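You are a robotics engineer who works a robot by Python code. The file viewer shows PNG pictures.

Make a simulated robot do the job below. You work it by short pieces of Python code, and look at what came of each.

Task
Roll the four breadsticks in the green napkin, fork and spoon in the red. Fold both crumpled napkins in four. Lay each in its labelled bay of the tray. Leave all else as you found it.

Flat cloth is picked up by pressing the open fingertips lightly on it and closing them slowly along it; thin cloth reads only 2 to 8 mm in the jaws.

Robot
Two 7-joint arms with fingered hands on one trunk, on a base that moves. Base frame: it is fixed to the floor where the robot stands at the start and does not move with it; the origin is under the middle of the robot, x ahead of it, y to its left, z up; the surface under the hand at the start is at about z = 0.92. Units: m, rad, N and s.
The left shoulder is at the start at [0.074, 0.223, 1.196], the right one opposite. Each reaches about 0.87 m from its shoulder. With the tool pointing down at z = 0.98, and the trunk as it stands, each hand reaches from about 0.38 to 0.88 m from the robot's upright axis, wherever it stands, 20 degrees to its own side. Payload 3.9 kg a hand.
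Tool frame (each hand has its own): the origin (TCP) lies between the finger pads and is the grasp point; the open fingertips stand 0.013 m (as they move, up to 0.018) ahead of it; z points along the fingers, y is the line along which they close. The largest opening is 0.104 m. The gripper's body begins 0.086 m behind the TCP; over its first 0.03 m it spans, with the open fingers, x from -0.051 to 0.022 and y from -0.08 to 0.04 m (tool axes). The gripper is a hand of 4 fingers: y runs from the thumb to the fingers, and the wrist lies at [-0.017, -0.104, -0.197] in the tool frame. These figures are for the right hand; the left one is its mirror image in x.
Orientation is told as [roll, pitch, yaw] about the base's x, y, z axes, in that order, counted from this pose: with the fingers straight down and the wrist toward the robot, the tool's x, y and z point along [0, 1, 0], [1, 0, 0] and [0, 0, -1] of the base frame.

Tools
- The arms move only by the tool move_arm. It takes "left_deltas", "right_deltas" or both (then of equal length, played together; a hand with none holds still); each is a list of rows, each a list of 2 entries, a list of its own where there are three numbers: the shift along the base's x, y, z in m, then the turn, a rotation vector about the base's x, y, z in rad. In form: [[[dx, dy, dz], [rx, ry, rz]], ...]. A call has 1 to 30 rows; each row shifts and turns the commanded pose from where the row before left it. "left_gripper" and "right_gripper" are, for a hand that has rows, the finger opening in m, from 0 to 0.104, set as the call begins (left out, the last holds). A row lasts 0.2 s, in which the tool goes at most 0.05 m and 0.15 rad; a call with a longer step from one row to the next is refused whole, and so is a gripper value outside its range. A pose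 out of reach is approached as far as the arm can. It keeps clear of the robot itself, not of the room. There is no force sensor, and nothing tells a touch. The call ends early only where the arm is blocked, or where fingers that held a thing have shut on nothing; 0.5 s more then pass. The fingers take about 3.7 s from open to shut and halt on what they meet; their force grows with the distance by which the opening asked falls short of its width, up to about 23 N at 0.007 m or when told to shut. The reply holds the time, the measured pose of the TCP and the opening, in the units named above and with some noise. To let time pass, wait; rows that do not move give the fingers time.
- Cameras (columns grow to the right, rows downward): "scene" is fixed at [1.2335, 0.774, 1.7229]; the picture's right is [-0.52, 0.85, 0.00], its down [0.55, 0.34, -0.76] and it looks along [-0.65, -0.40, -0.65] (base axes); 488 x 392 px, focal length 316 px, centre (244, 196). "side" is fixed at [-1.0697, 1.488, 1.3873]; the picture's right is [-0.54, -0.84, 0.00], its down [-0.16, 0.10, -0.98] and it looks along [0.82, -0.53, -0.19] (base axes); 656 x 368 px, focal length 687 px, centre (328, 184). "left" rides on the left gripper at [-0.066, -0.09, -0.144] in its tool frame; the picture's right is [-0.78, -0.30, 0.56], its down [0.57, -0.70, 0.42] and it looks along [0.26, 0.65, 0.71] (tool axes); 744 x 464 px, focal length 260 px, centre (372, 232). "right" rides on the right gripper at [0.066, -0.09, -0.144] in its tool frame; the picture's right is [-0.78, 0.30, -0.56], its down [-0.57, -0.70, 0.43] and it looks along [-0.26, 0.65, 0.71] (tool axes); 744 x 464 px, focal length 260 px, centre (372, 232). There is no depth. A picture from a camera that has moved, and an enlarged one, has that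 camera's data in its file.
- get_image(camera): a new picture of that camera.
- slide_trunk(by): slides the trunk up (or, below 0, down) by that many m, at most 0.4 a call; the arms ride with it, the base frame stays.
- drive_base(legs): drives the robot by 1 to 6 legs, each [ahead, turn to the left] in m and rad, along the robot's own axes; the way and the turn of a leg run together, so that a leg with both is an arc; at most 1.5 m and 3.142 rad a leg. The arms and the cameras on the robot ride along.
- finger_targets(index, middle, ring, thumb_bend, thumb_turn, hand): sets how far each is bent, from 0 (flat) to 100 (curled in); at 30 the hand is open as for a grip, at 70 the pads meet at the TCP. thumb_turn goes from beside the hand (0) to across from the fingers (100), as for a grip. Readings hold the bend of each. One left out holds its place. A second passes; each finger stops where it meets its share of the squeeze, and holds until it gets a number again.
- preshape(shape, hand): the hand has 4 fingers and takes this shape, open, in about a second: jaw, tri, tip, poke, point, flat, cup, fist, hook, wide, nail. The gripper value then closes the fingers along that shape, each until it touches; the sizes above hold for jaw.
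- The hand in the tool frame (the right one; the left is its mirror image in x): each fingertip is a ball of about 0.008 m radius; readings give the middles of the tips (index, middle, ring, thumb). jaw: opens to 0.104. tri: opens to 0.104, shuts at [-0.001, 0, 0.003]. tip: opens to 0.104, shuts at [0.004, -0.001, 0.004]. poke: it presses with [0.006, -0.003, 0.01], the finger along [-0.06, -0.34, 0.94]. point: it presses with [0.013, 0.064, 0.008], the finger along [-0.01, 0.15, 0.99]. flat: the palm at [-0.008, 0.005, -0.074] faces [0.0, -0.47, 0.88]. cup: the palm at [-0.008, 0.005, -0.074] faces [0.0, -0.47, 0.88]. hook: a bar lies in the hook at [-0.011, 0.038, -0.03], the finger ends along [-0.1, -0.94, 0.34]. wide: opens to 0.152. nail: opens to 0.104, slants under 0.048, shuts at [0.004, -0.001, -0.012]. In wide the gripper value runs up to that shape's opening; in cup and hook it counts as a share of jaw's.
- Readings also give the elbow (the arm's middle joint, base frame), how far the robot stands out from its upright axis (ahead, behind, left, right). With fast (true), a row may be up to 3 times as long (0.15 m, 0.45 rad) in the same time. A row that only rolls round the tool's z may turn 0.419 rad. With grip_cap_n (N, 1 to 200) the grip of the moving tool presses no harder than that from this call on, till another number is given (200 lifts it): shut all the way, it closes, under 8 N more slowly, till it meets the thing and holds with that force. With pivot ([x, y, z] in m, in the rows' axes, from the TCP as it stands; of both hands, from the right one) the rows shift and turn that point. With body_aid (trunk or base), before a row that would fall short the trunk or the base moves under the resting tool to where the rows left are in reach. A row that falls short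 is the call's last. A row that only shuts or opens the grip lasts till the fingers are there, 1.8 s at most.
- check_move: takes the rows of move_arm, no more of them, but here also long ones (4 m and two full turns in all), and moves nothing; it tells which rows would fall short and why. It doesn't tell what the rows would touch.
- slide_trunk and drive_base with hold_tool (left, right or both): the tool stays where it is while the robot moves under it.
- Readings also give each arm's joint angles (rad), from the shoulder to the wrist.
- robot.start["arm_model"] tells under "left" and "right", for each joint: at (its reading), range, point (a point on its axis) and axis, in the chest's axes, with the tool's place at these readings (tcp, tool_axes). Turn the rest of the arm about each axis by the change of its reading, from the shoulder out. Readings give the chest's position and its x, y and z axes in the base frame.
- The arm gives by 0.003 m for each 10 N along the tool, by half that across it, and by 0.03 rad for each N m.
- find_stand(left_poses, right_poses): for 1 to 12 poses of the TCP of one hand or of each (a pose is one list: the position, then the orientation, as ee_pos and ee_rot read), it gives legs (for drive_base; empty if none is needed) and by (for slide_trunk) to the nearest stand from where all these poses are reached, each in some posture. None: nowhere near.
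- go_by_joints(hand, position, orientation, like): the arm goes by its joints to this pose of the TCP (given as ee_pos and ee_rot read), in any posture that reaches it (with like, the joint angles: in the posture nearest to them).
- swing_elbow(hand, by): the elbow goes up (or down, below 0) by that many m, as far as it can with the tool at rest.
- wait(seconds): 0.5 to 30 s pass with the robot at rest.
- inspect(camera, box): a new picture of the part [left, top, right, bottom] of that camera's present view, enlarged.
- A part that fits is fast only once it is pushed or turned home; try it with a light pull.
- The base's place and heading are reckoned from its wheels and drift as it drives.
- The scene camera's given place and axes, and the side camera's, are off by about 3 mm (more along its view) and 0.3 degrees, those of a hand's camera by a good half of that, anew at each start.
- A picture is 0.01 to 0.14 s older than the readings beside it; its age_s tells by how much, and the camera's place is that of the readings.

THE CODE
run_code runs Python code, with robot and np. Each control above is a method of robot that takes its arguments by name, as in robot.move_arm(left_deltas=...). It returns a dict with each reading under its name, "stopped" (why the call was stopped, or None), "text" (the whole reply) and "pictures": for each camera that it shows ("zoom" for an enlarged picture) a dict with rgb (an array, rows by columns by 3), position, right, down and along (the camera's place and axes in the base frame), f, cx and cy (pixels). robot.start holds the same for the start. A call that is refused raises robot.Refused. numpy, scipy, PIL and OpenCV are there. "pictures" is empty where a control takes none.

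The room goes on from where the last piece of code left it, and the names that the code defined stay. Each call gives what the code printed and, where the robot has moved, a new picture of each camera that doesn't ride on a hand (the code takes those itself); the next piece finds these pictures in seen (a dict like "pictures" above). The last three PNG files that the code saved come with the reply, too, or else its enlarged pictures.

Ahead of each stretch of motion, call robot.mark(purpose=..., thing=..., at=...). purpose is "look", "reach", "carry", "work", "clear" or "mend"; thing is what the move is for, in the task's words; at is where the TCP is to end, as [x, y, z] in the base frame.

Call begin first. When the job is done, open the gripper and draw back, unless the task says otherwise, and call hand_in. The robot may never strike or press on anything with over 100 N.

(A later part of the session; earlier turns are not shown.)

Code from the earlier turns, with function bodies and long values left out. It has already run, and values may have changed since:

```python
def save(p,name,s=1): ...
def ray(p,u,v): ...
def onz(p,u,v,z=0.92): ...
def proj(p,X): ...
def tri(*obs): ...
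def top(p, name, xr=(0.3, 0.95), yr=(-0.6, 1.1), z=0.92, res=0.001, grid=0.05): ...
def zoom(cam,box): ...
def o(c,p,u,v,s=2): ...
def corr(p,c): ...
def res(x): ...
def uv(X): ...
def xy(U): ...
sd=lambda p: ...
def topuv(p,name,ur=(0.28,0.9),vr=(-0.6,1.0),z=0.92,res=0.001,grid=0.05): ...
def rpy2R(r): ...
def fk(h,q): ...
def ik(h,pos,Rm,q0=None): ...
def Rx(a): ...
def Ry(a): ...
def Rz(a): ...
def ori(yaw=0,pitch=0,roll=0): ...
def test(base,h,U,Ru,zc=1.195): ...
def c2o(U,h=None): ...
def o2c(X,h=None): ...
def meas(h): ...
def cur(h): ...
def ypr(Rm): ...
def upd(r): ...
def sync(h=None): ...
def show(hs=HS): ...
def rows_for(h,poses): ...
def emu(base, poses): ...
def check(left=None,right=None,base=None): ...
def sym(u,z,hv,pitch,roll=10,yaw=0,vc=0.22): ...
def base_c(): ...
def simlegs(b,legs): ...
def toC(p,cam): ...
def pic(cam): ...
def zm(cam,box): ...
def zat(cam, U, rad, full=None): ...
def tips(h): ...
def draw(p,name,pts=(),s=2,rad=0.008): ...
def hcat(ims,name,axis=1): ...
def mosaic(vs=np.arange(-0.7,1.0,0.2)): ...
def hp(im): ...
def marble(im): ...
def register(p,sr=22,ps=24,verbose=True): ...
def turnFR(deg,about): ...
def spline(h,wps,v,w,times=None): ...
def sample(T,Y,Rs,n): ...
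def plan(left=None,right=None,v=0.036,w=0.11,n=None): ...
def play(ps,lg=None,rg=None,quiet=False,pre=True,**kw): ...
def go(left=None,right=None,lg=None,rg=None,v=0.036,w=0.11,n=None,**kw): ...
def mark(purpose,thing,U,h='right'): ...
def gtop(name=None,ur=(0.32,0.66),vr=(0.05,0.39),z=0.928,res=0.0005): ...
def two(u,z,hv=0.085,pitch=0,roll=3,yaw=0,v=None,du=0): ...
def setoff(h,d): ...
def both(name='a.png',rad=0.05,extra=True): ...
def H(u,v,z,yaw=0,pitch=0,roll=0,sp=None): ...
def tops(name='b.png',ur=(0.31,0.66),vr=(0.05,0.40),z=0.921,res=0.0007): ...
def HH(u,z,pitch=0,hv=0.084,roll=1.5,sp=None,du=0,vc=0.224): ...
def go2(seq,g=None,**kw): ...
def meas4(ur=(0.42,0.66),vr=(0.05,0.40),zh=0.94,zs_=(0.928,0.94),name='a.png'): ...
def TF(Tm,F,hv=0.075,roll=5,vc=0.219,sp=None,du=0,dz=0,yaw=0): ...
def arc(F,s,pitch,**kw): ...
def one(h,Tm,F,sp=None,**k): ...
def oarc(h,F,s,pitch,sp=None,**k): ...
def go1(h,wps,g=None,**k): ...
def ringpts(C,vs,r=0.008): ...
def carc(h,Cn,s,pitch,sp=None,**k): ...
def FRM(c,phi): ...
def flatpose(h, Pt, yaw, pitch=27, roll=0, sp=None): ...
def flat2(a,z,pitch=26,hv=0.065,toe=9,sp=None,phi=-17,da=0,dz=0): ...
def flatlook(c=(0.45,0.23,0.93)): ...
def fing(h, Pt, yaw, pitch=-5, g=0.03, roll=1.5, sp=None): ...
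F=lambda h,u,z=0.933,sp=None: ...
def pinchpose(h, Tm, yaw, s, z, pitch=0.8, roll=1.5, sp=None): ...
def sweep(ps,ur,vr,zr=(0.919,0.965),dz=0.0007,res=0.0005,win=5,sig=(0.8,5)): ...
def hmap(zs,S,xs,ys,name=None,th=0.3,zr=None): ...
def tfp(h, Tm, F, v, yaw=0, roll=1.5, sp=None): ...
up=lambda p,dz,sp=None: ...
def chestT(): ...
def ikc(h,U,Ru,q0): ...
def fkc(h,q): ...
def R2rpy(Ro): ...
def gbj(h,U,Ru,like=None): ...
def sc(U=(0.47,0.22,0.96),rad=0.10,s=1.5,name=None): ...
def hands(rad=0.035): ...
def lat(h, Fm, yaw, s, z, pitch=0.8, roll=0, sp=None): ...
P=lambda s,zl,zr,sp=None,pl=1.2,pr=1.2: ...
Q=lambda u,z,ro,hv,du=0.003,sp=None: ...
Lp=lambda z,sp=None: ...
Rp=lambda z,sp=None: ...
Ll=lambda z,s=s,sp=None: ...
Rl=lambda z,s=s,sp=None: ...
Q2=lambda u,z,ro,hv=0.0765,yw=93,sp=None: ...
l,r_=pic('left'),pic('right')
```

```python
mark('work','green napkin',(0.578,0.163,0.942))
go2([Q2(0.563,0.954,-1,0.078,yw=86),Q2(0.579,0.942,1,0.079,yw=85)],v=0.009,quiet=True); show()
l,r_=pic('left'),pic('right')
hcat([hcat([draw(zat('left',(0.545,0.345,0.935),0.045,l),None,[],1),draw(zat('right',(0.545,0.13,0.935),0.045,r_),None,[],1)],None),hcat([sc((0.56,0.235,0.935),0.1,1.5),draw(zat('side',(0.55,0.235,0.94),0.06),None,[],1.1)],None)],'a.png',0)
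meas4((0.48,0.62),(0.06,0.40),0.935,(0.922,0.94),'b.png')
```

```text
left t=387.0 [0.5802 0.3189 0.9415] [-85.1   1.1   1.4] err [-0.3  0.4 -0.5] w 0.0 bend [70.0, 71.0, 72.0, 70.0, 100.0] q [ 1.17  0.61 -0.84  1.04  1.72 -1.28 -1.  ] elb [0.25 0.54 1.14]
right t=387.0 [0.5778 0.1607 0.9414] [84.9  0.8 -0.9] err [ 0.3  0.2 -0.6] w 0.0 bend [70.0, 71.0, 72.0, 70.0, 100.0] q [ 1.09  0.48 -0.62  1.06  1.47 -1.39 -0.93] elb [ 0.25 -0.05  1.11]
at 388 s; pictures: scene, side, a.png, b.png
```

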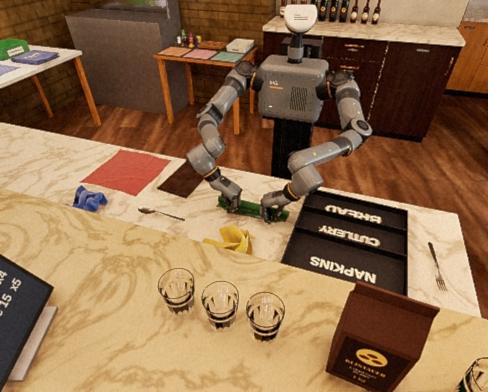

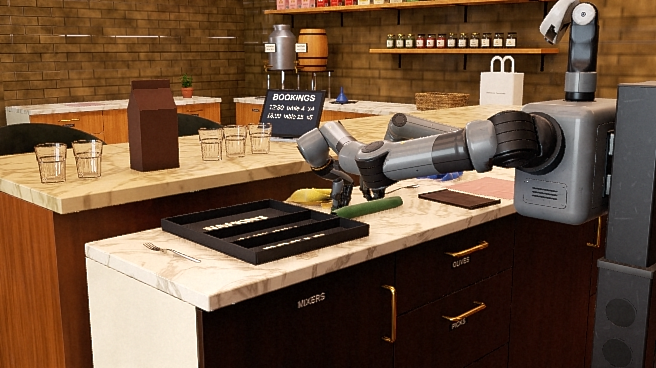

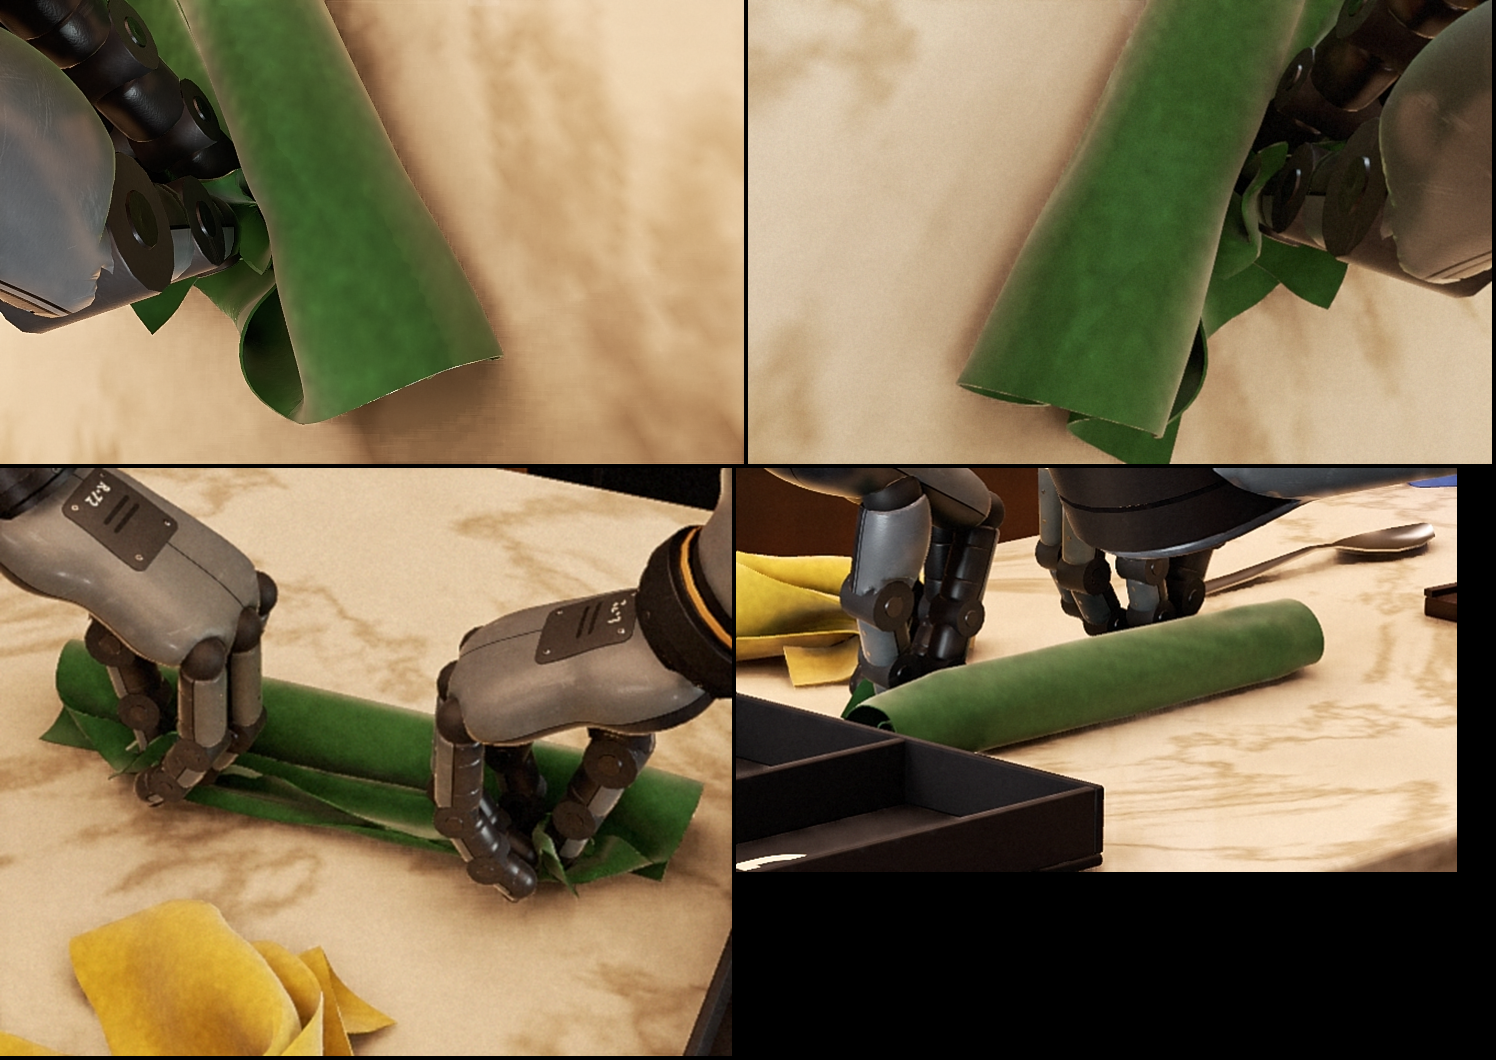

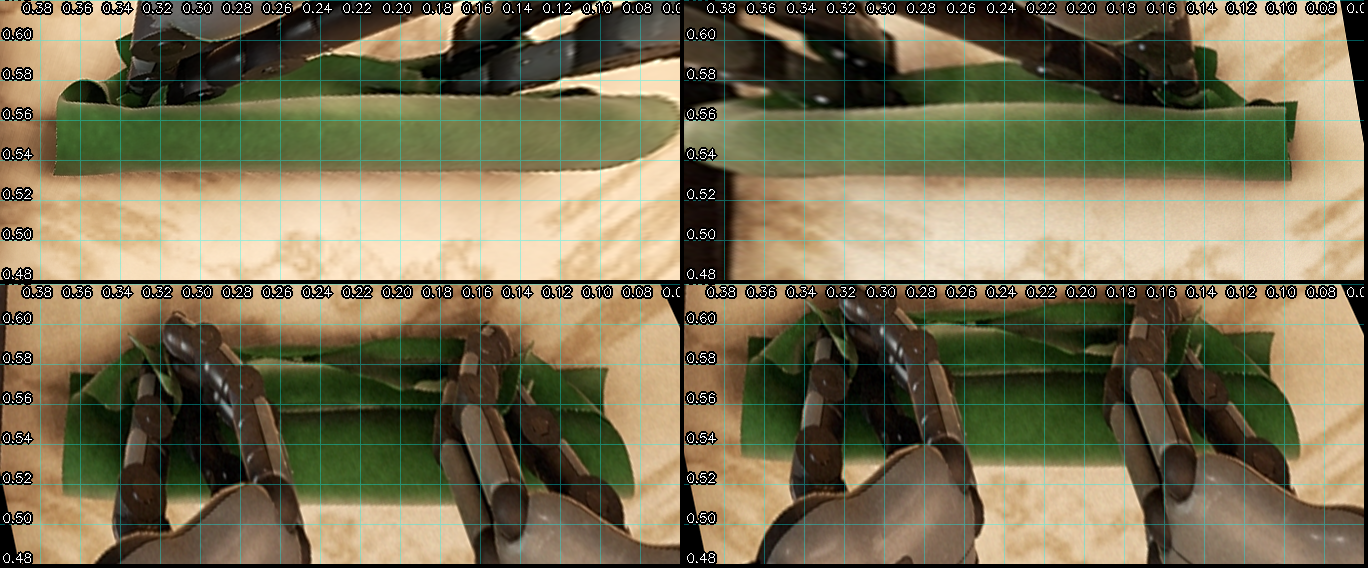

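```python
mark('clear','green napkin',(0.575,0.32,0.99),'left')
go1('left',[H(0.5815,0.3185,0.943,-85,1,1)],g=0.022,n=4,quiet=True)
go1('left',[H(0.583,0.319,0.965,-85,1,1)],v=0.012,quiet=True)
mark('reach','green roll',(0.549,0.255,0.936),'left')
go1('left',[H(0.575,0.315,0.99,-65,1,0),H(0.555,0.28,0.995,-25,3,-1),H(0.549,0.258,0.982,0,5,-1.5)],g=0.044,quiet=True); show()
l,r_=pic('left'),pic('right')
hcat([hcat([draw(zat('left',(0.555,0.245,0.935),0.06,l),None,[],1),draw(zat('right',(0.545,0.13,0.935),0.045,r_),None,[],1)],None),hcat([sc((0.56,0.235,0.935),0.1,1.5),draw(zat('side',(0.55,0.235,0.94),0.06),None,[],1.1)],None)],'a.png',0)
meas4((0.48,0.62),(0.06,0.40),0.935,(0.922,0.94),'b.png')
```

```text
left t=394.8 [0.5488 0.2573 0.982 ] [ 0.1  5.  -1.4] err [-0.2 -0.7 -0. ] w 0.0437 bend [53.0, 53.0, 53.0, 54.0, 100.0] q [ 1.08  0.69 -1.07  1.75  0.59 -1.35  1.25] elb [0.23 0.57 1.12]
right t=394.8 [0.5775 0.1601 0.9414] [84.9  0.8 -0.9] err [ 0.  -0.4 -0.6] w 0.0 bend [70.0, 71.0, 72.0, 70.0, 100.0] q [ 1.09  0.48 -0.62  1.06  1.47 -1.38 -0.93] elb [ 0.25 -0.05  1.11]
at 396 s; pictures: scene, side, a.png, b.png
```

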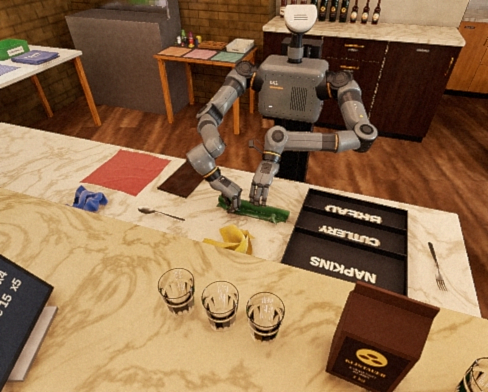

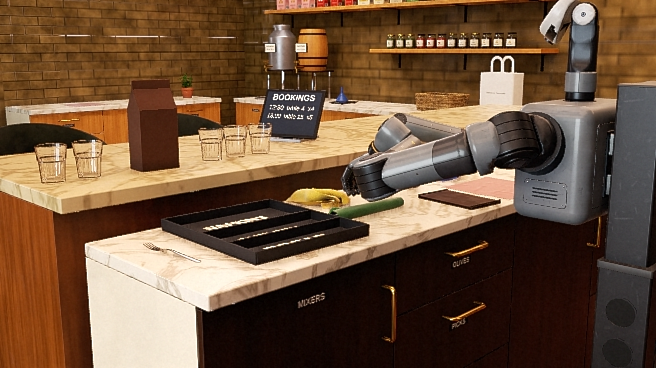

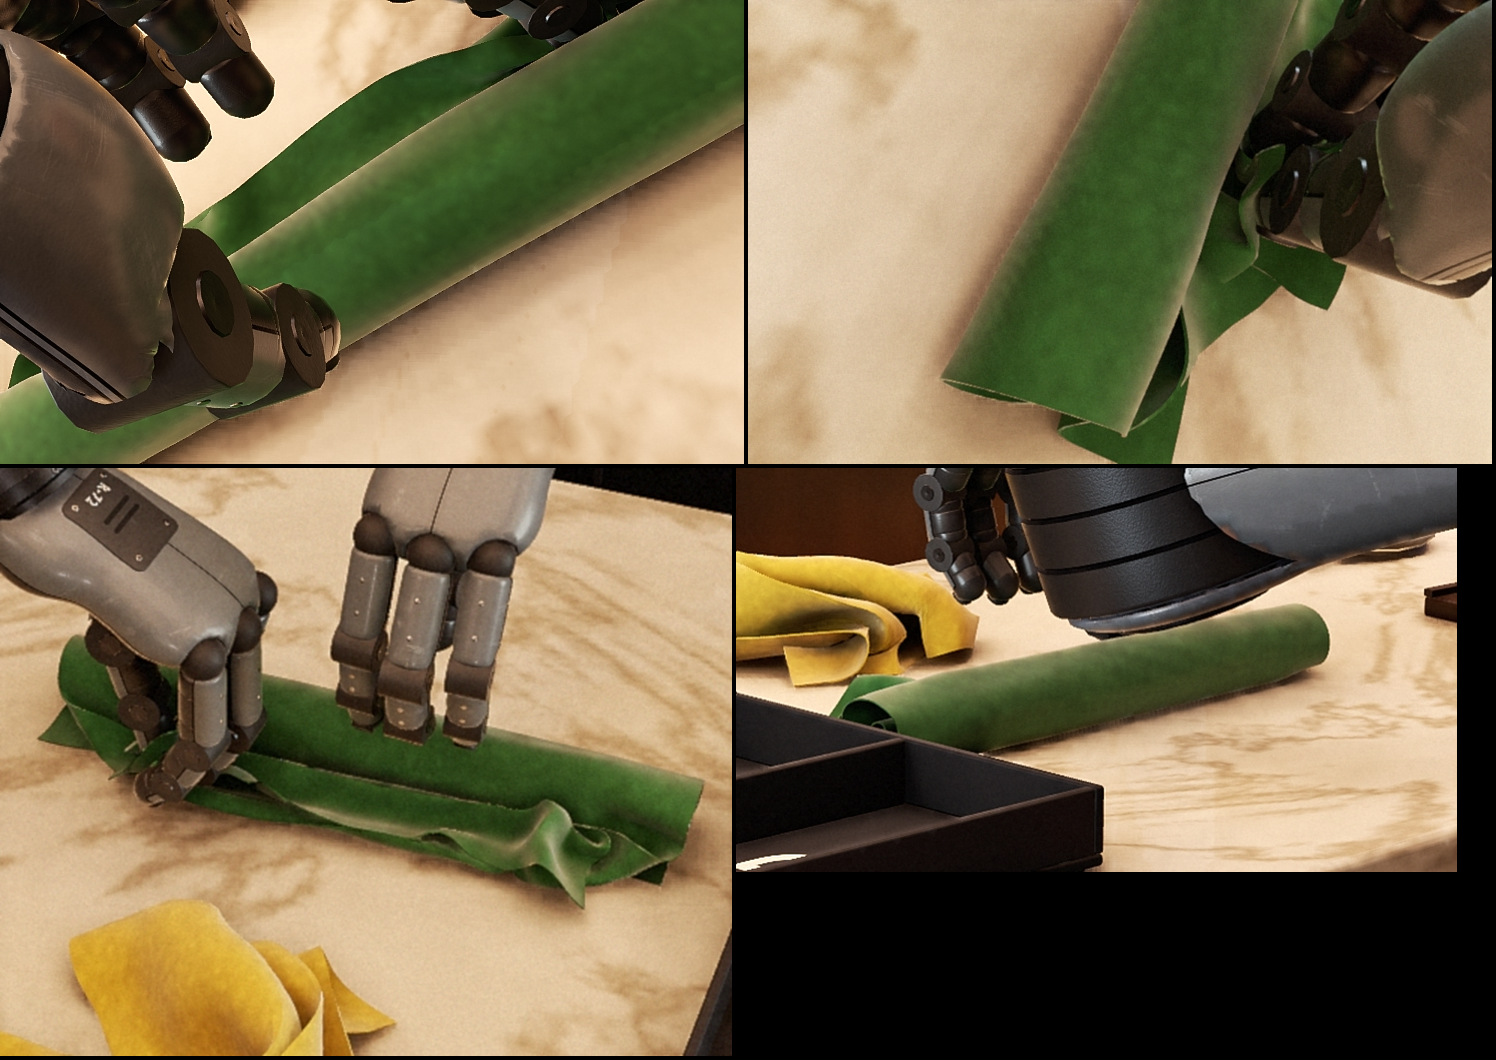

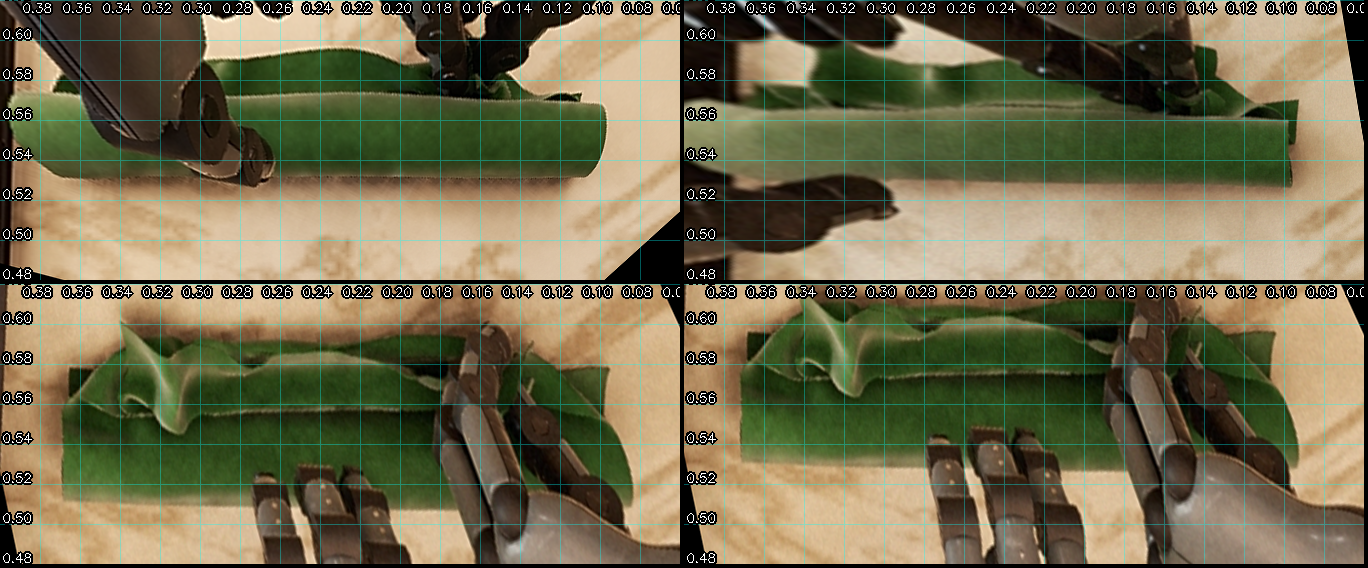

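```python
go1('left',[H(0.5455,0.256,0.96,0,4,-1.5),H(0.545,0.256,0.9365,0,4,-1.5)],v=0.012,quiet=True); show(['left'])
print(tips('left').round(4))
im1=draw(zat('left',(0.555,0.245,0.935),0.05),None,[],1)
go1('left',[H(0.5495,0.256,0.9365,0,4,-1.5)],g=0.0,n=6,grip_cap_n=6,quiet=True); show(['left'])
print(tips('left').round(4))
l,r_=pic('left'),pic('right')
hcat([hcat([im1,draw(zat('left',(0.555,0.245,0.935),0.05,l),None,[],1)],None),hcat([sc((0.56,0.235,0.935),0.1,1.5),draw(zat('right',(0.55,0.24,0.935),0.06,r_),None,[],1)],None)],'a.png',0)
```

```text
left t=400.3 [0.5443 0.2564 0.9361] [-0.   4.1 -1.1] err [-0.7  0.4 -0.4] w 0.0437 bend [53.0, 53.0, 53.0, 54.0, 100.0] q [ 1.02  0.66 -1.12  1.71  0.52 -1.3   1.27] elb [0.23 0.57 1.1 ]
[[0.5736 0.2473 0.9343]
 [0.5745 0.2666 0.9343]
 [0.5751 0.2882 0.9379]
 [0.5139 0.2574 0.9313]]
left t=403.5 [0.5485 0.2559 0.9417] [-0.2  4.3 -1.2] err [-1.  -0.1  5.2] w 0.0158 bend [65.0, 65.0, 68.0, 62.0, 100.0] q [ 1.03  0.66 -1.11  1.7   0.53 -1.29  1.26] elb [0.23 0.57 1.1 ]
[[0.5628 0.2479 0.9386]
 [0.5631 0.2668 0.9385]
 [0.5601 0.2863 0.941 ]
 [0.5299 0.2561 0.9377]]
at 404 s; pictures: scene, side, a.png
```

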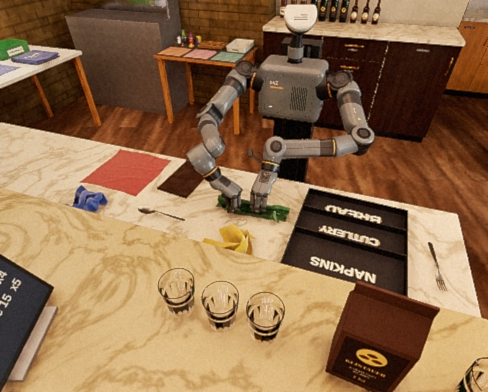

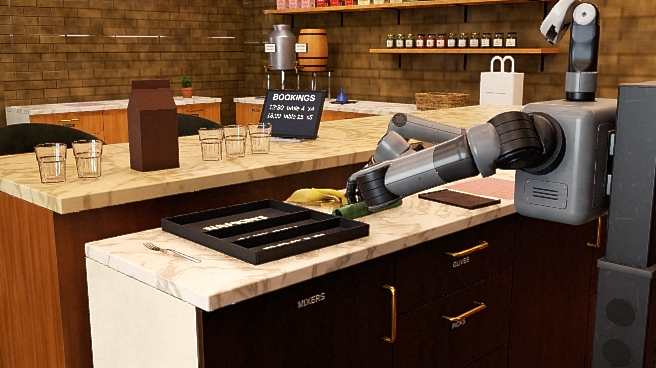

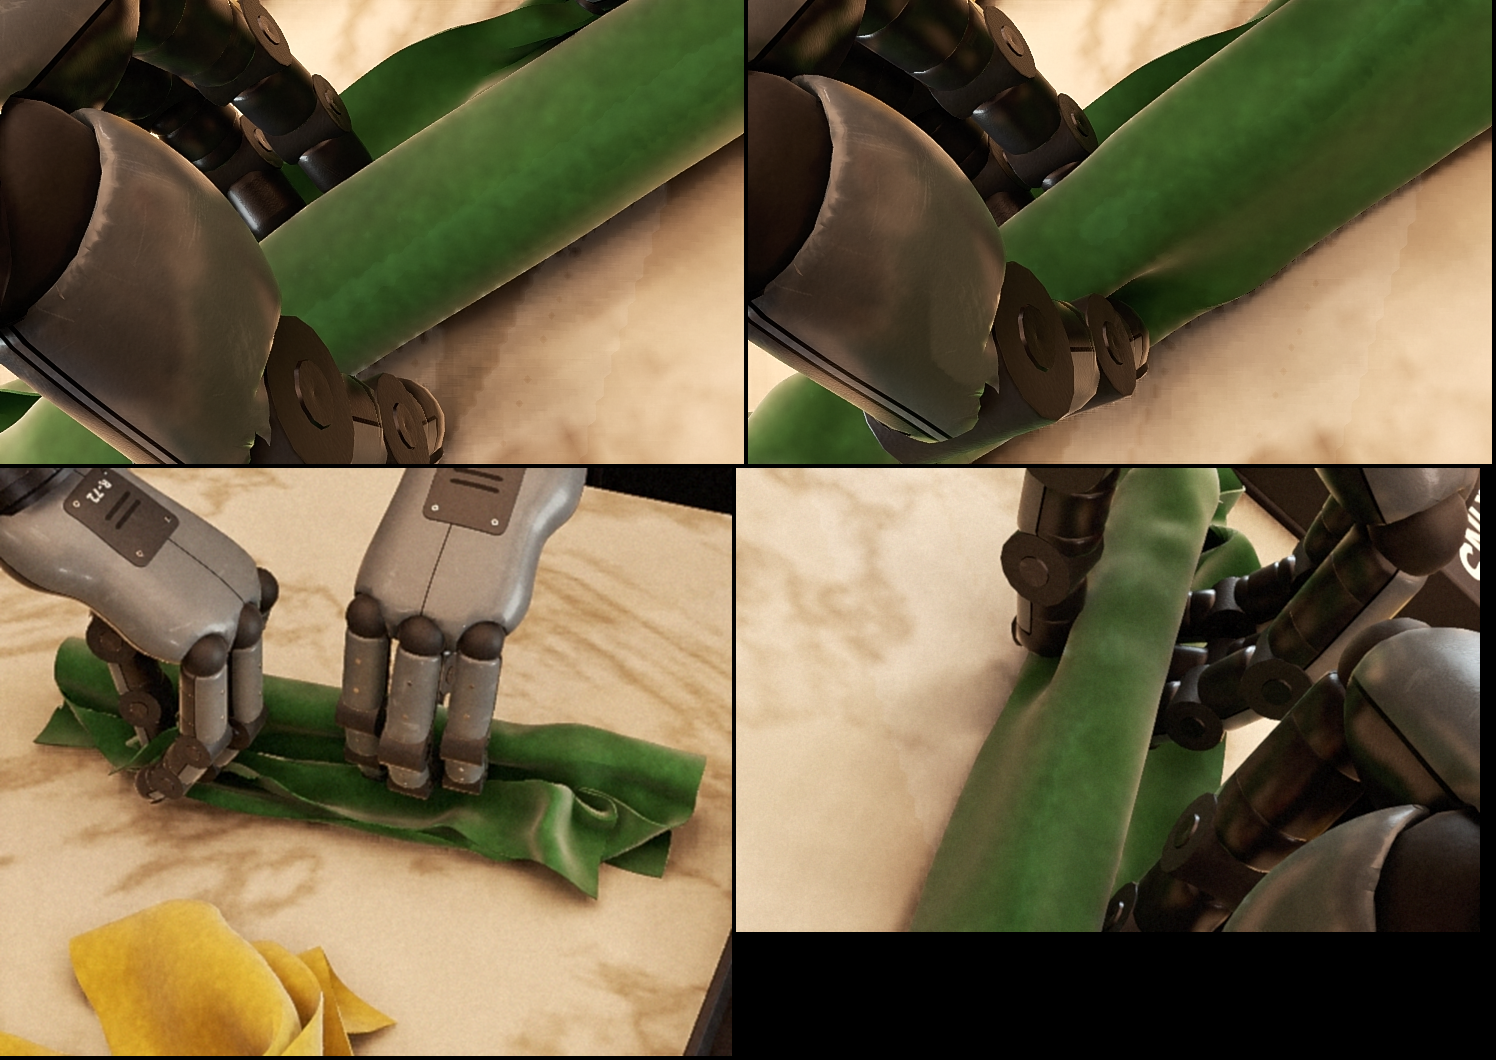

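```python
mark('carry','green roll',(0.5495,0.256,0.954),'left')
go1('left',[H(0.5495,0.256,0.954,0,4,-1.5)],v=0.004,quiet=True); show(['left'])
print(tips('left').round(4))
l,r_=pic('left'),pic('right')
hcat([hcat([draw(zat('left',(0.555,0.20,0.935),0.08,l),None,[],1),draw(zat('right',(0.545,0.13,0.935),0.045,r_),None,[],1)],None),hcat([sc((0.56,0.235,0.935),0.1,1.5),draw(zat('side',(0.55,0.235,0.94),0.06),None,[],1.1)],None)],'a.png',0)
```

```text
left t=405.5 [0.5498 0.256  0.9536] [-0.   4.1 -1.2] err [ 0.3  0.  -0.4] w 0.0106 bend [70.0, 70.0, 69.0, 66.0, 100.0] q [ 1.06  0.68 -1.1   1.71  0.57 -1.31  1.26] elb [0.23 0.57 1.11]
[[0.559  0.2479 0.9513]
 [0.5591 0.2671 0.9515]
 [0.5587 0.286  0.9531]
 [0.5386 0.2564 0.9507]]
at 406 s; pictures: scene, side, a.png
```

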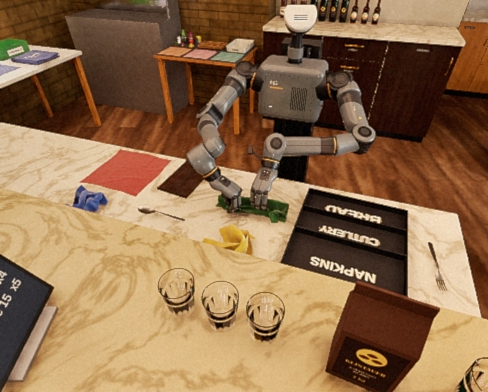

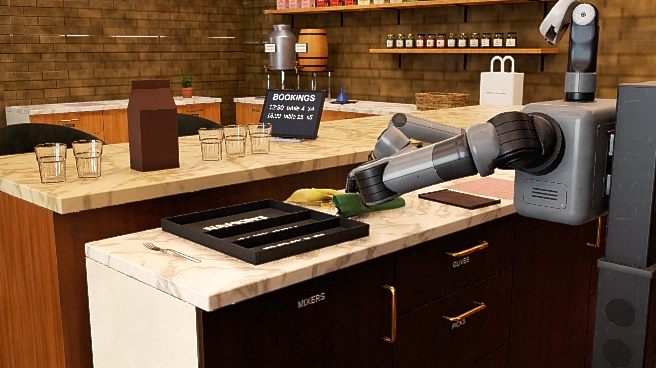

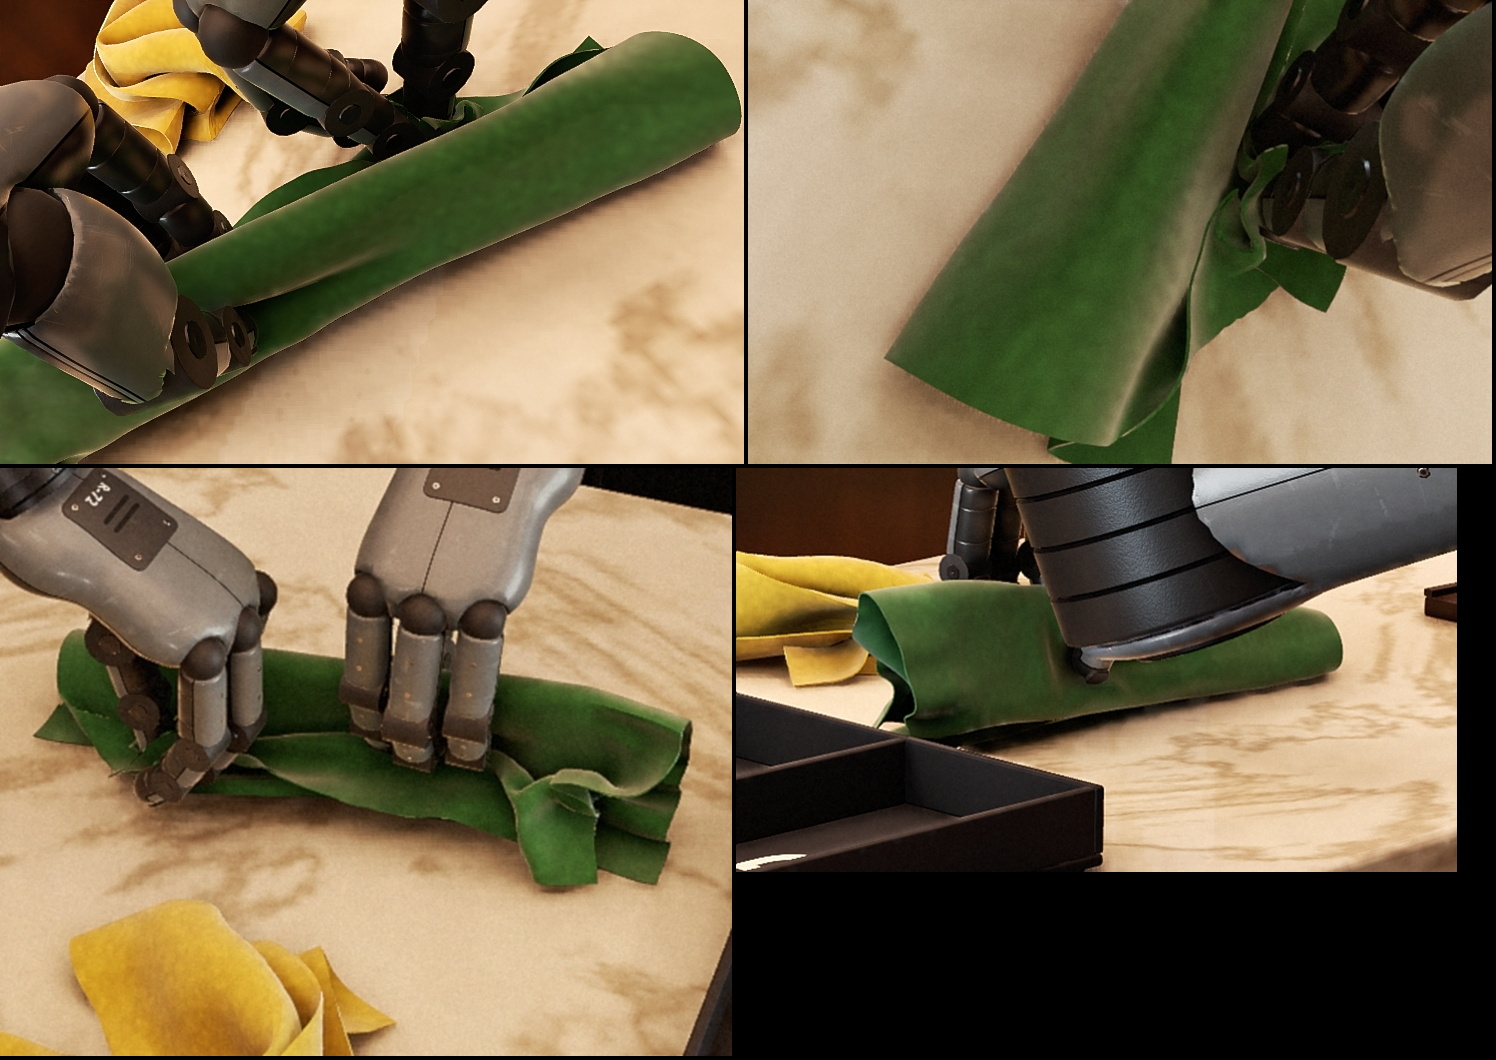

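```python
mark('mend','green roll',(0.545,0.256,0.942),'left')
go1('left',[H(0.545,0.256,0.9425,0,4,-1.5)],v=0.006,quiet=True)
go1('left',[H(0.545,0.256,0.943,0,4,-1.5)],g=0.04,n=5,quiet=True,grip_cap_n=20)
go1('left',[H(0.546,0.258,0.972,0,4,-1.5),H(0.565,0.30,0.995,-40,2,0),H(0.58,0.325,0.985,-85,1,1)],quiet=True); show()
l,r_=pic('left'),pic('right')
hcat([hcat([draw(zat('left',(0.565,0.32,0.935),0.05,l),None,[],1),draw(zat('right',(0.555,0.13,0.935),0.045,r_),None,[],1)],None),hcat([sc((0.56,0.235,0.935),0.1,1.5),draw(zat('side',(0.55,0.235,0.94),0.06),None,[],1.1)],None)],'a.png',0)
meas4((0.48,0.62),(0.06,0.40),0.935,(0.922,0.94),'b.png')
```

```text
left t=412.9 [0.5798 0.3238 0.9842] [-85.4   1.2   1.1] err [-0.2 -1.2 -0.8] w 0.0403 bend [54.0, 55.0, 54.0, 54.0, 100.0] q [ 1.23  0.66 -0.84  1.07  1.77 -1.33 -0.96] elb [0.25 0.55 1.16]
right t=412.9 [0.5775 0.1601 0.9416] [84.9  0.8 -0.9] err [ 0.  -0.4 -0.4] w 0.0 bend [70.0, 71.0, 72.0, 70.0, 100.0] q [ 1.09  0.48 -0.62  1.06  1.47 -1.39 -0.92] elb [ 0.25 -0.05  1.11]
at 414 s; pictures: scene, side, a.png, b.png
```

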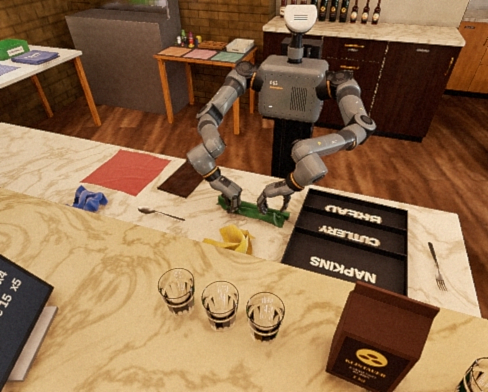

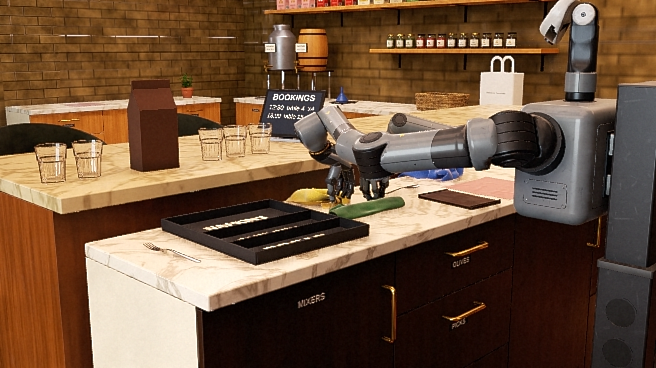

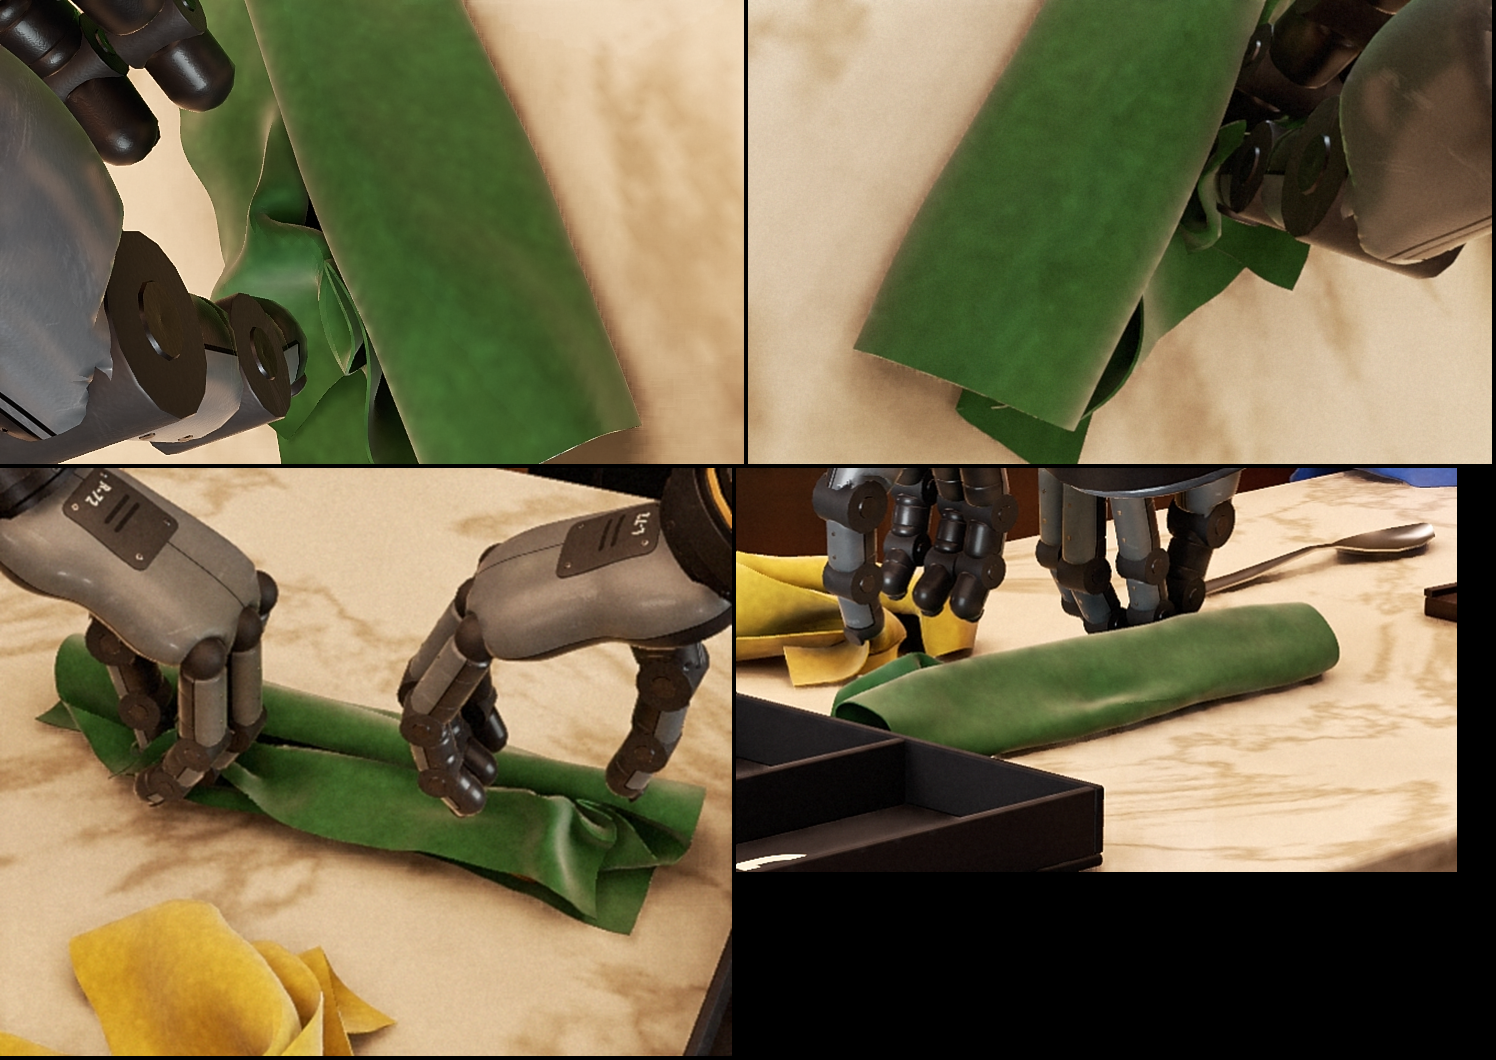

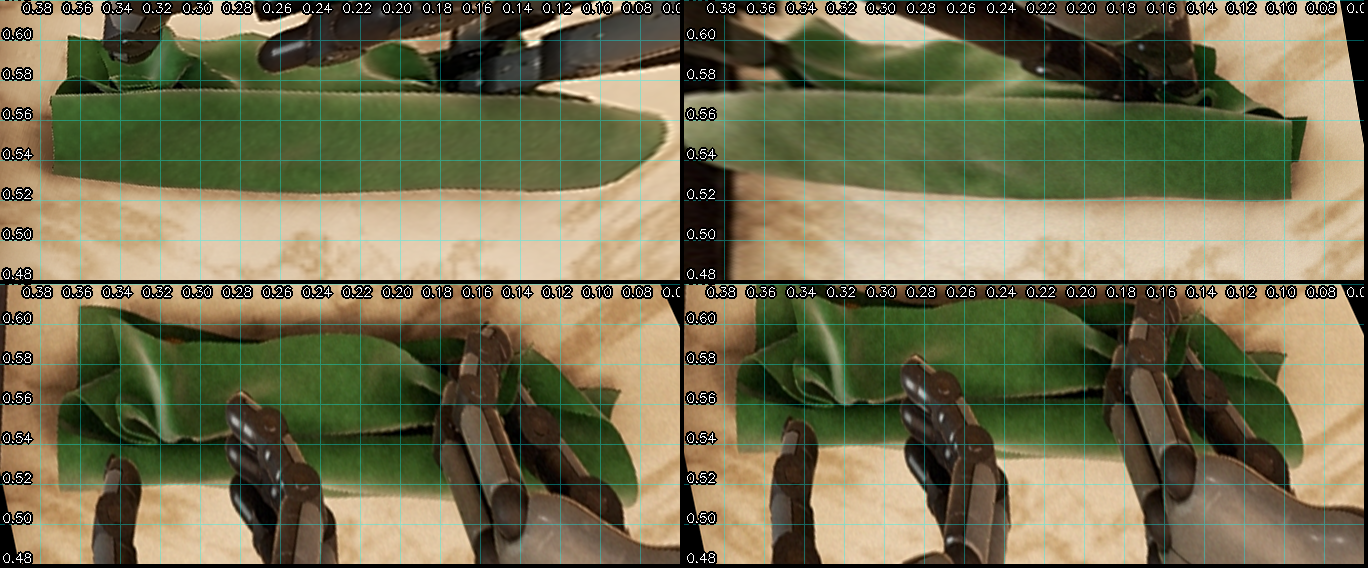

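```python
mark('mend','green napkin',(0.587,0.326,0.942),'left')
go1('left',[H(0.587,0.326,0.966,-83,1,2)],g=0.026,n=3,quiet=True)
go1('left',[H(0.587,0.326,0.945,-83,1,2)],v=0.008,quiet=True); show(['left'])
im1=draw(zat('left',(0.585,0.325,0.94),0.035),None,[],1); s1=sc((0.58,0.32,0.94),0.06,1.5)
go1('left',[H(0.587,0.326,0.945,-83,1,2)],g=0.0,n=6,grip_cap_n=20,quiet=True); show(['left'])
hcat([hcat([im1,draw(zat('left',(0.585,0.325,0.94),0.035),None,[],1)],None),hcat([s1,sc((0.58,0.32,0.94),0.06,1.5)],None)],'a.png',0)
```

```text
left t=416.6 [0.5865 0.3245 0.9494] [-83.4   1.1   2.3] err [-0.5 -1.5  4.4] w 0.0241 bend [61.0, 60.0, 60.0, 61.0, 100.0] q [ 1.18  0.63 -0.86  1.05  1.72 -1.26 -0.98] elb [0.25 0.55 1.15]
left t=419.6 [0.586  0.3235 0.9496] [-83.4   1.1   2.4] err [-1.  -2.5  4.6] w 0.0 bend [68.0, 70.0, 72.0, 70.0, 100.0] q [ 1.18  0.63 -0.86  1.05  1.72 -1.26 -0.97] elb [0.25 0.55 1.15]
at 420 s; pictures: scene, side, a.png
```

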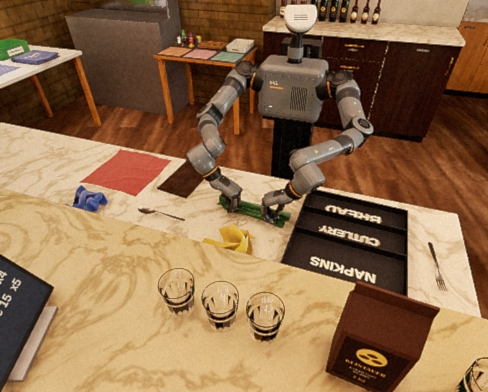

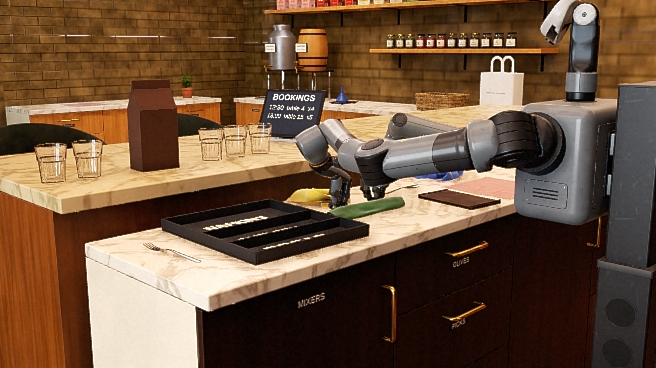

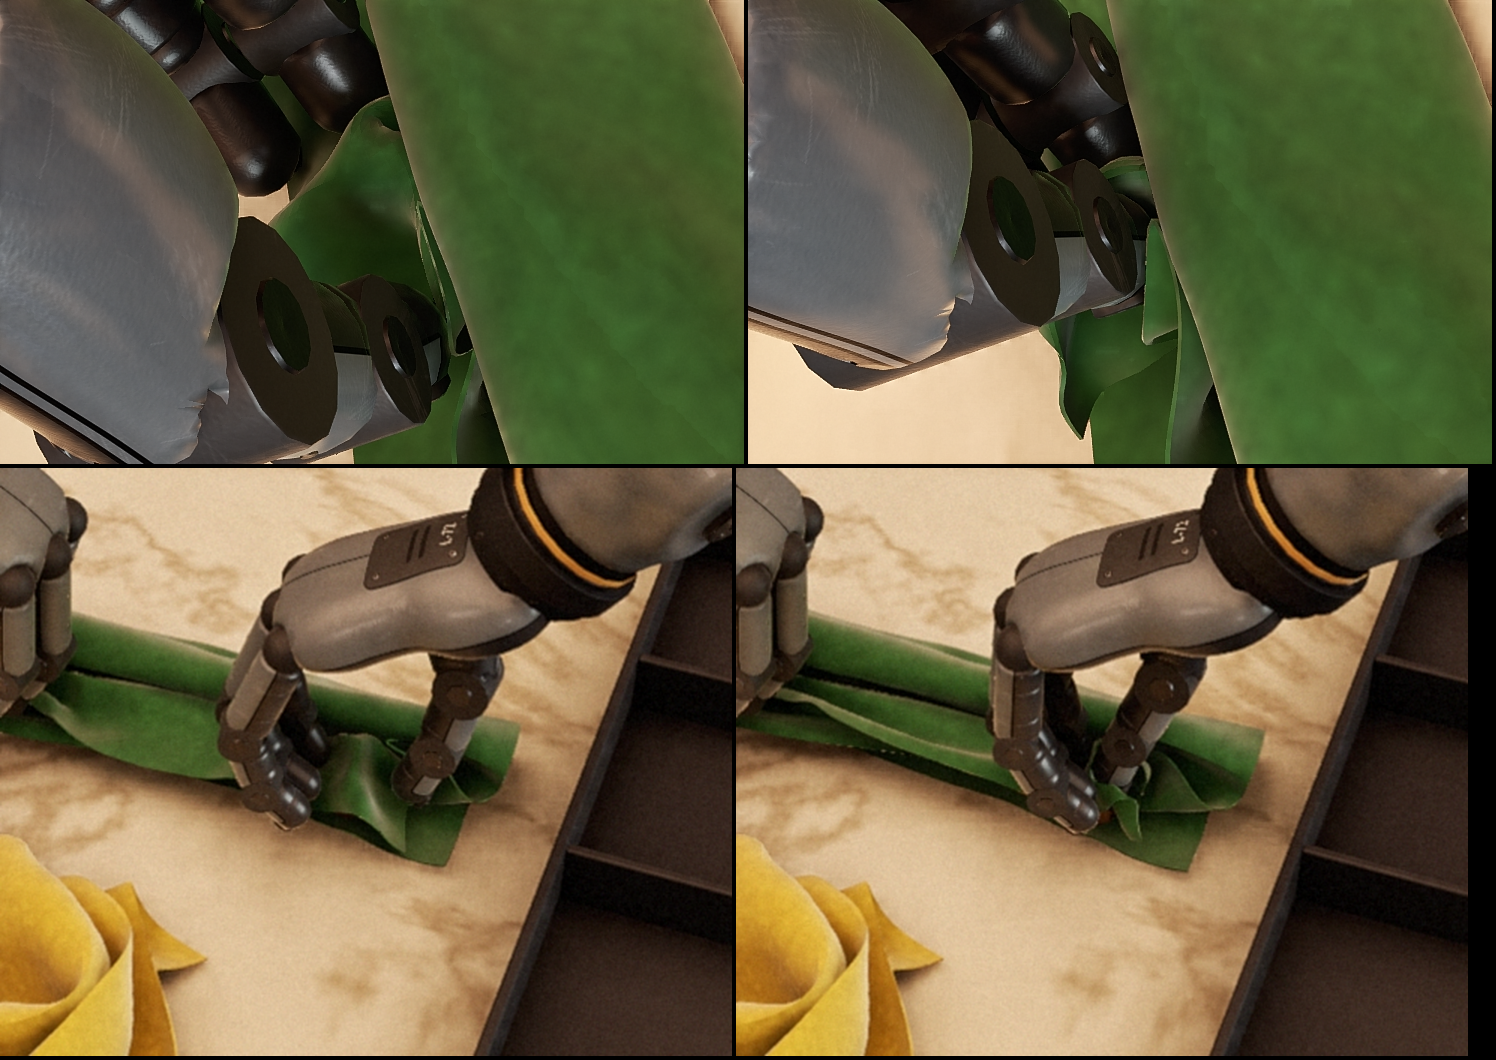

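```python
mark('mend','green napkin',(0.545,0.16,1.0))
go2([(H(0.586,0.326,0.96,-83,1,2),H(0.577,0.1605,0.955,85,1,-2)),(H(0.57,0.328,0.985,-85,1,6),H(0.565,0.159,0.982,86,1,-6)),(H(0.535,0.33,1.003,-87,1,12),H(0.533,0.158,1.001,87,1,-12))],v=0.014,quiet=True); show()
l,r_=pic('left'),pic('right')
hcat([hcat([draw(zat('left',(0.535,0.32,0.96),0.07,l),None,[],1),draw(zat('right',(0.535,0.15,0.96),0.07,r_),None,[],1)],None),hcat([sc((0.55,0.235,0.95),0.1,1.5),draw(zat('side',(0.55,0.235,0.96),0.07),None,[],1.1)],None)],'a.png',0)
```

```text
left t=421.9 [0.5341 0.3287 1.0032] [-87.1   1.1  12.2] err [-0.9 -1.3  0.2] w 0.0 bend [68.0, 70.0, 72.0, 70.0, 100.0] q [ 1.08  0.93 -0.83  1.61  1.68 -1.14 -0.82] elb [0.21 0.63 1.15]
right t=421.9 [0.5319 0.1595 1.0007] [ 86.9   1.2 -12.2] err [-1.1  1.5 -0.3] w 0.0 bend [69.0, 71.0, 72.0, 70.0, 100.0] q [ 0.93  0.68 -0.59  1.61  1.4  -1.33 -0.74] elb [ 0.22 -0.12  1.09]
at 422 s; pictures: scene, side, a.png
```

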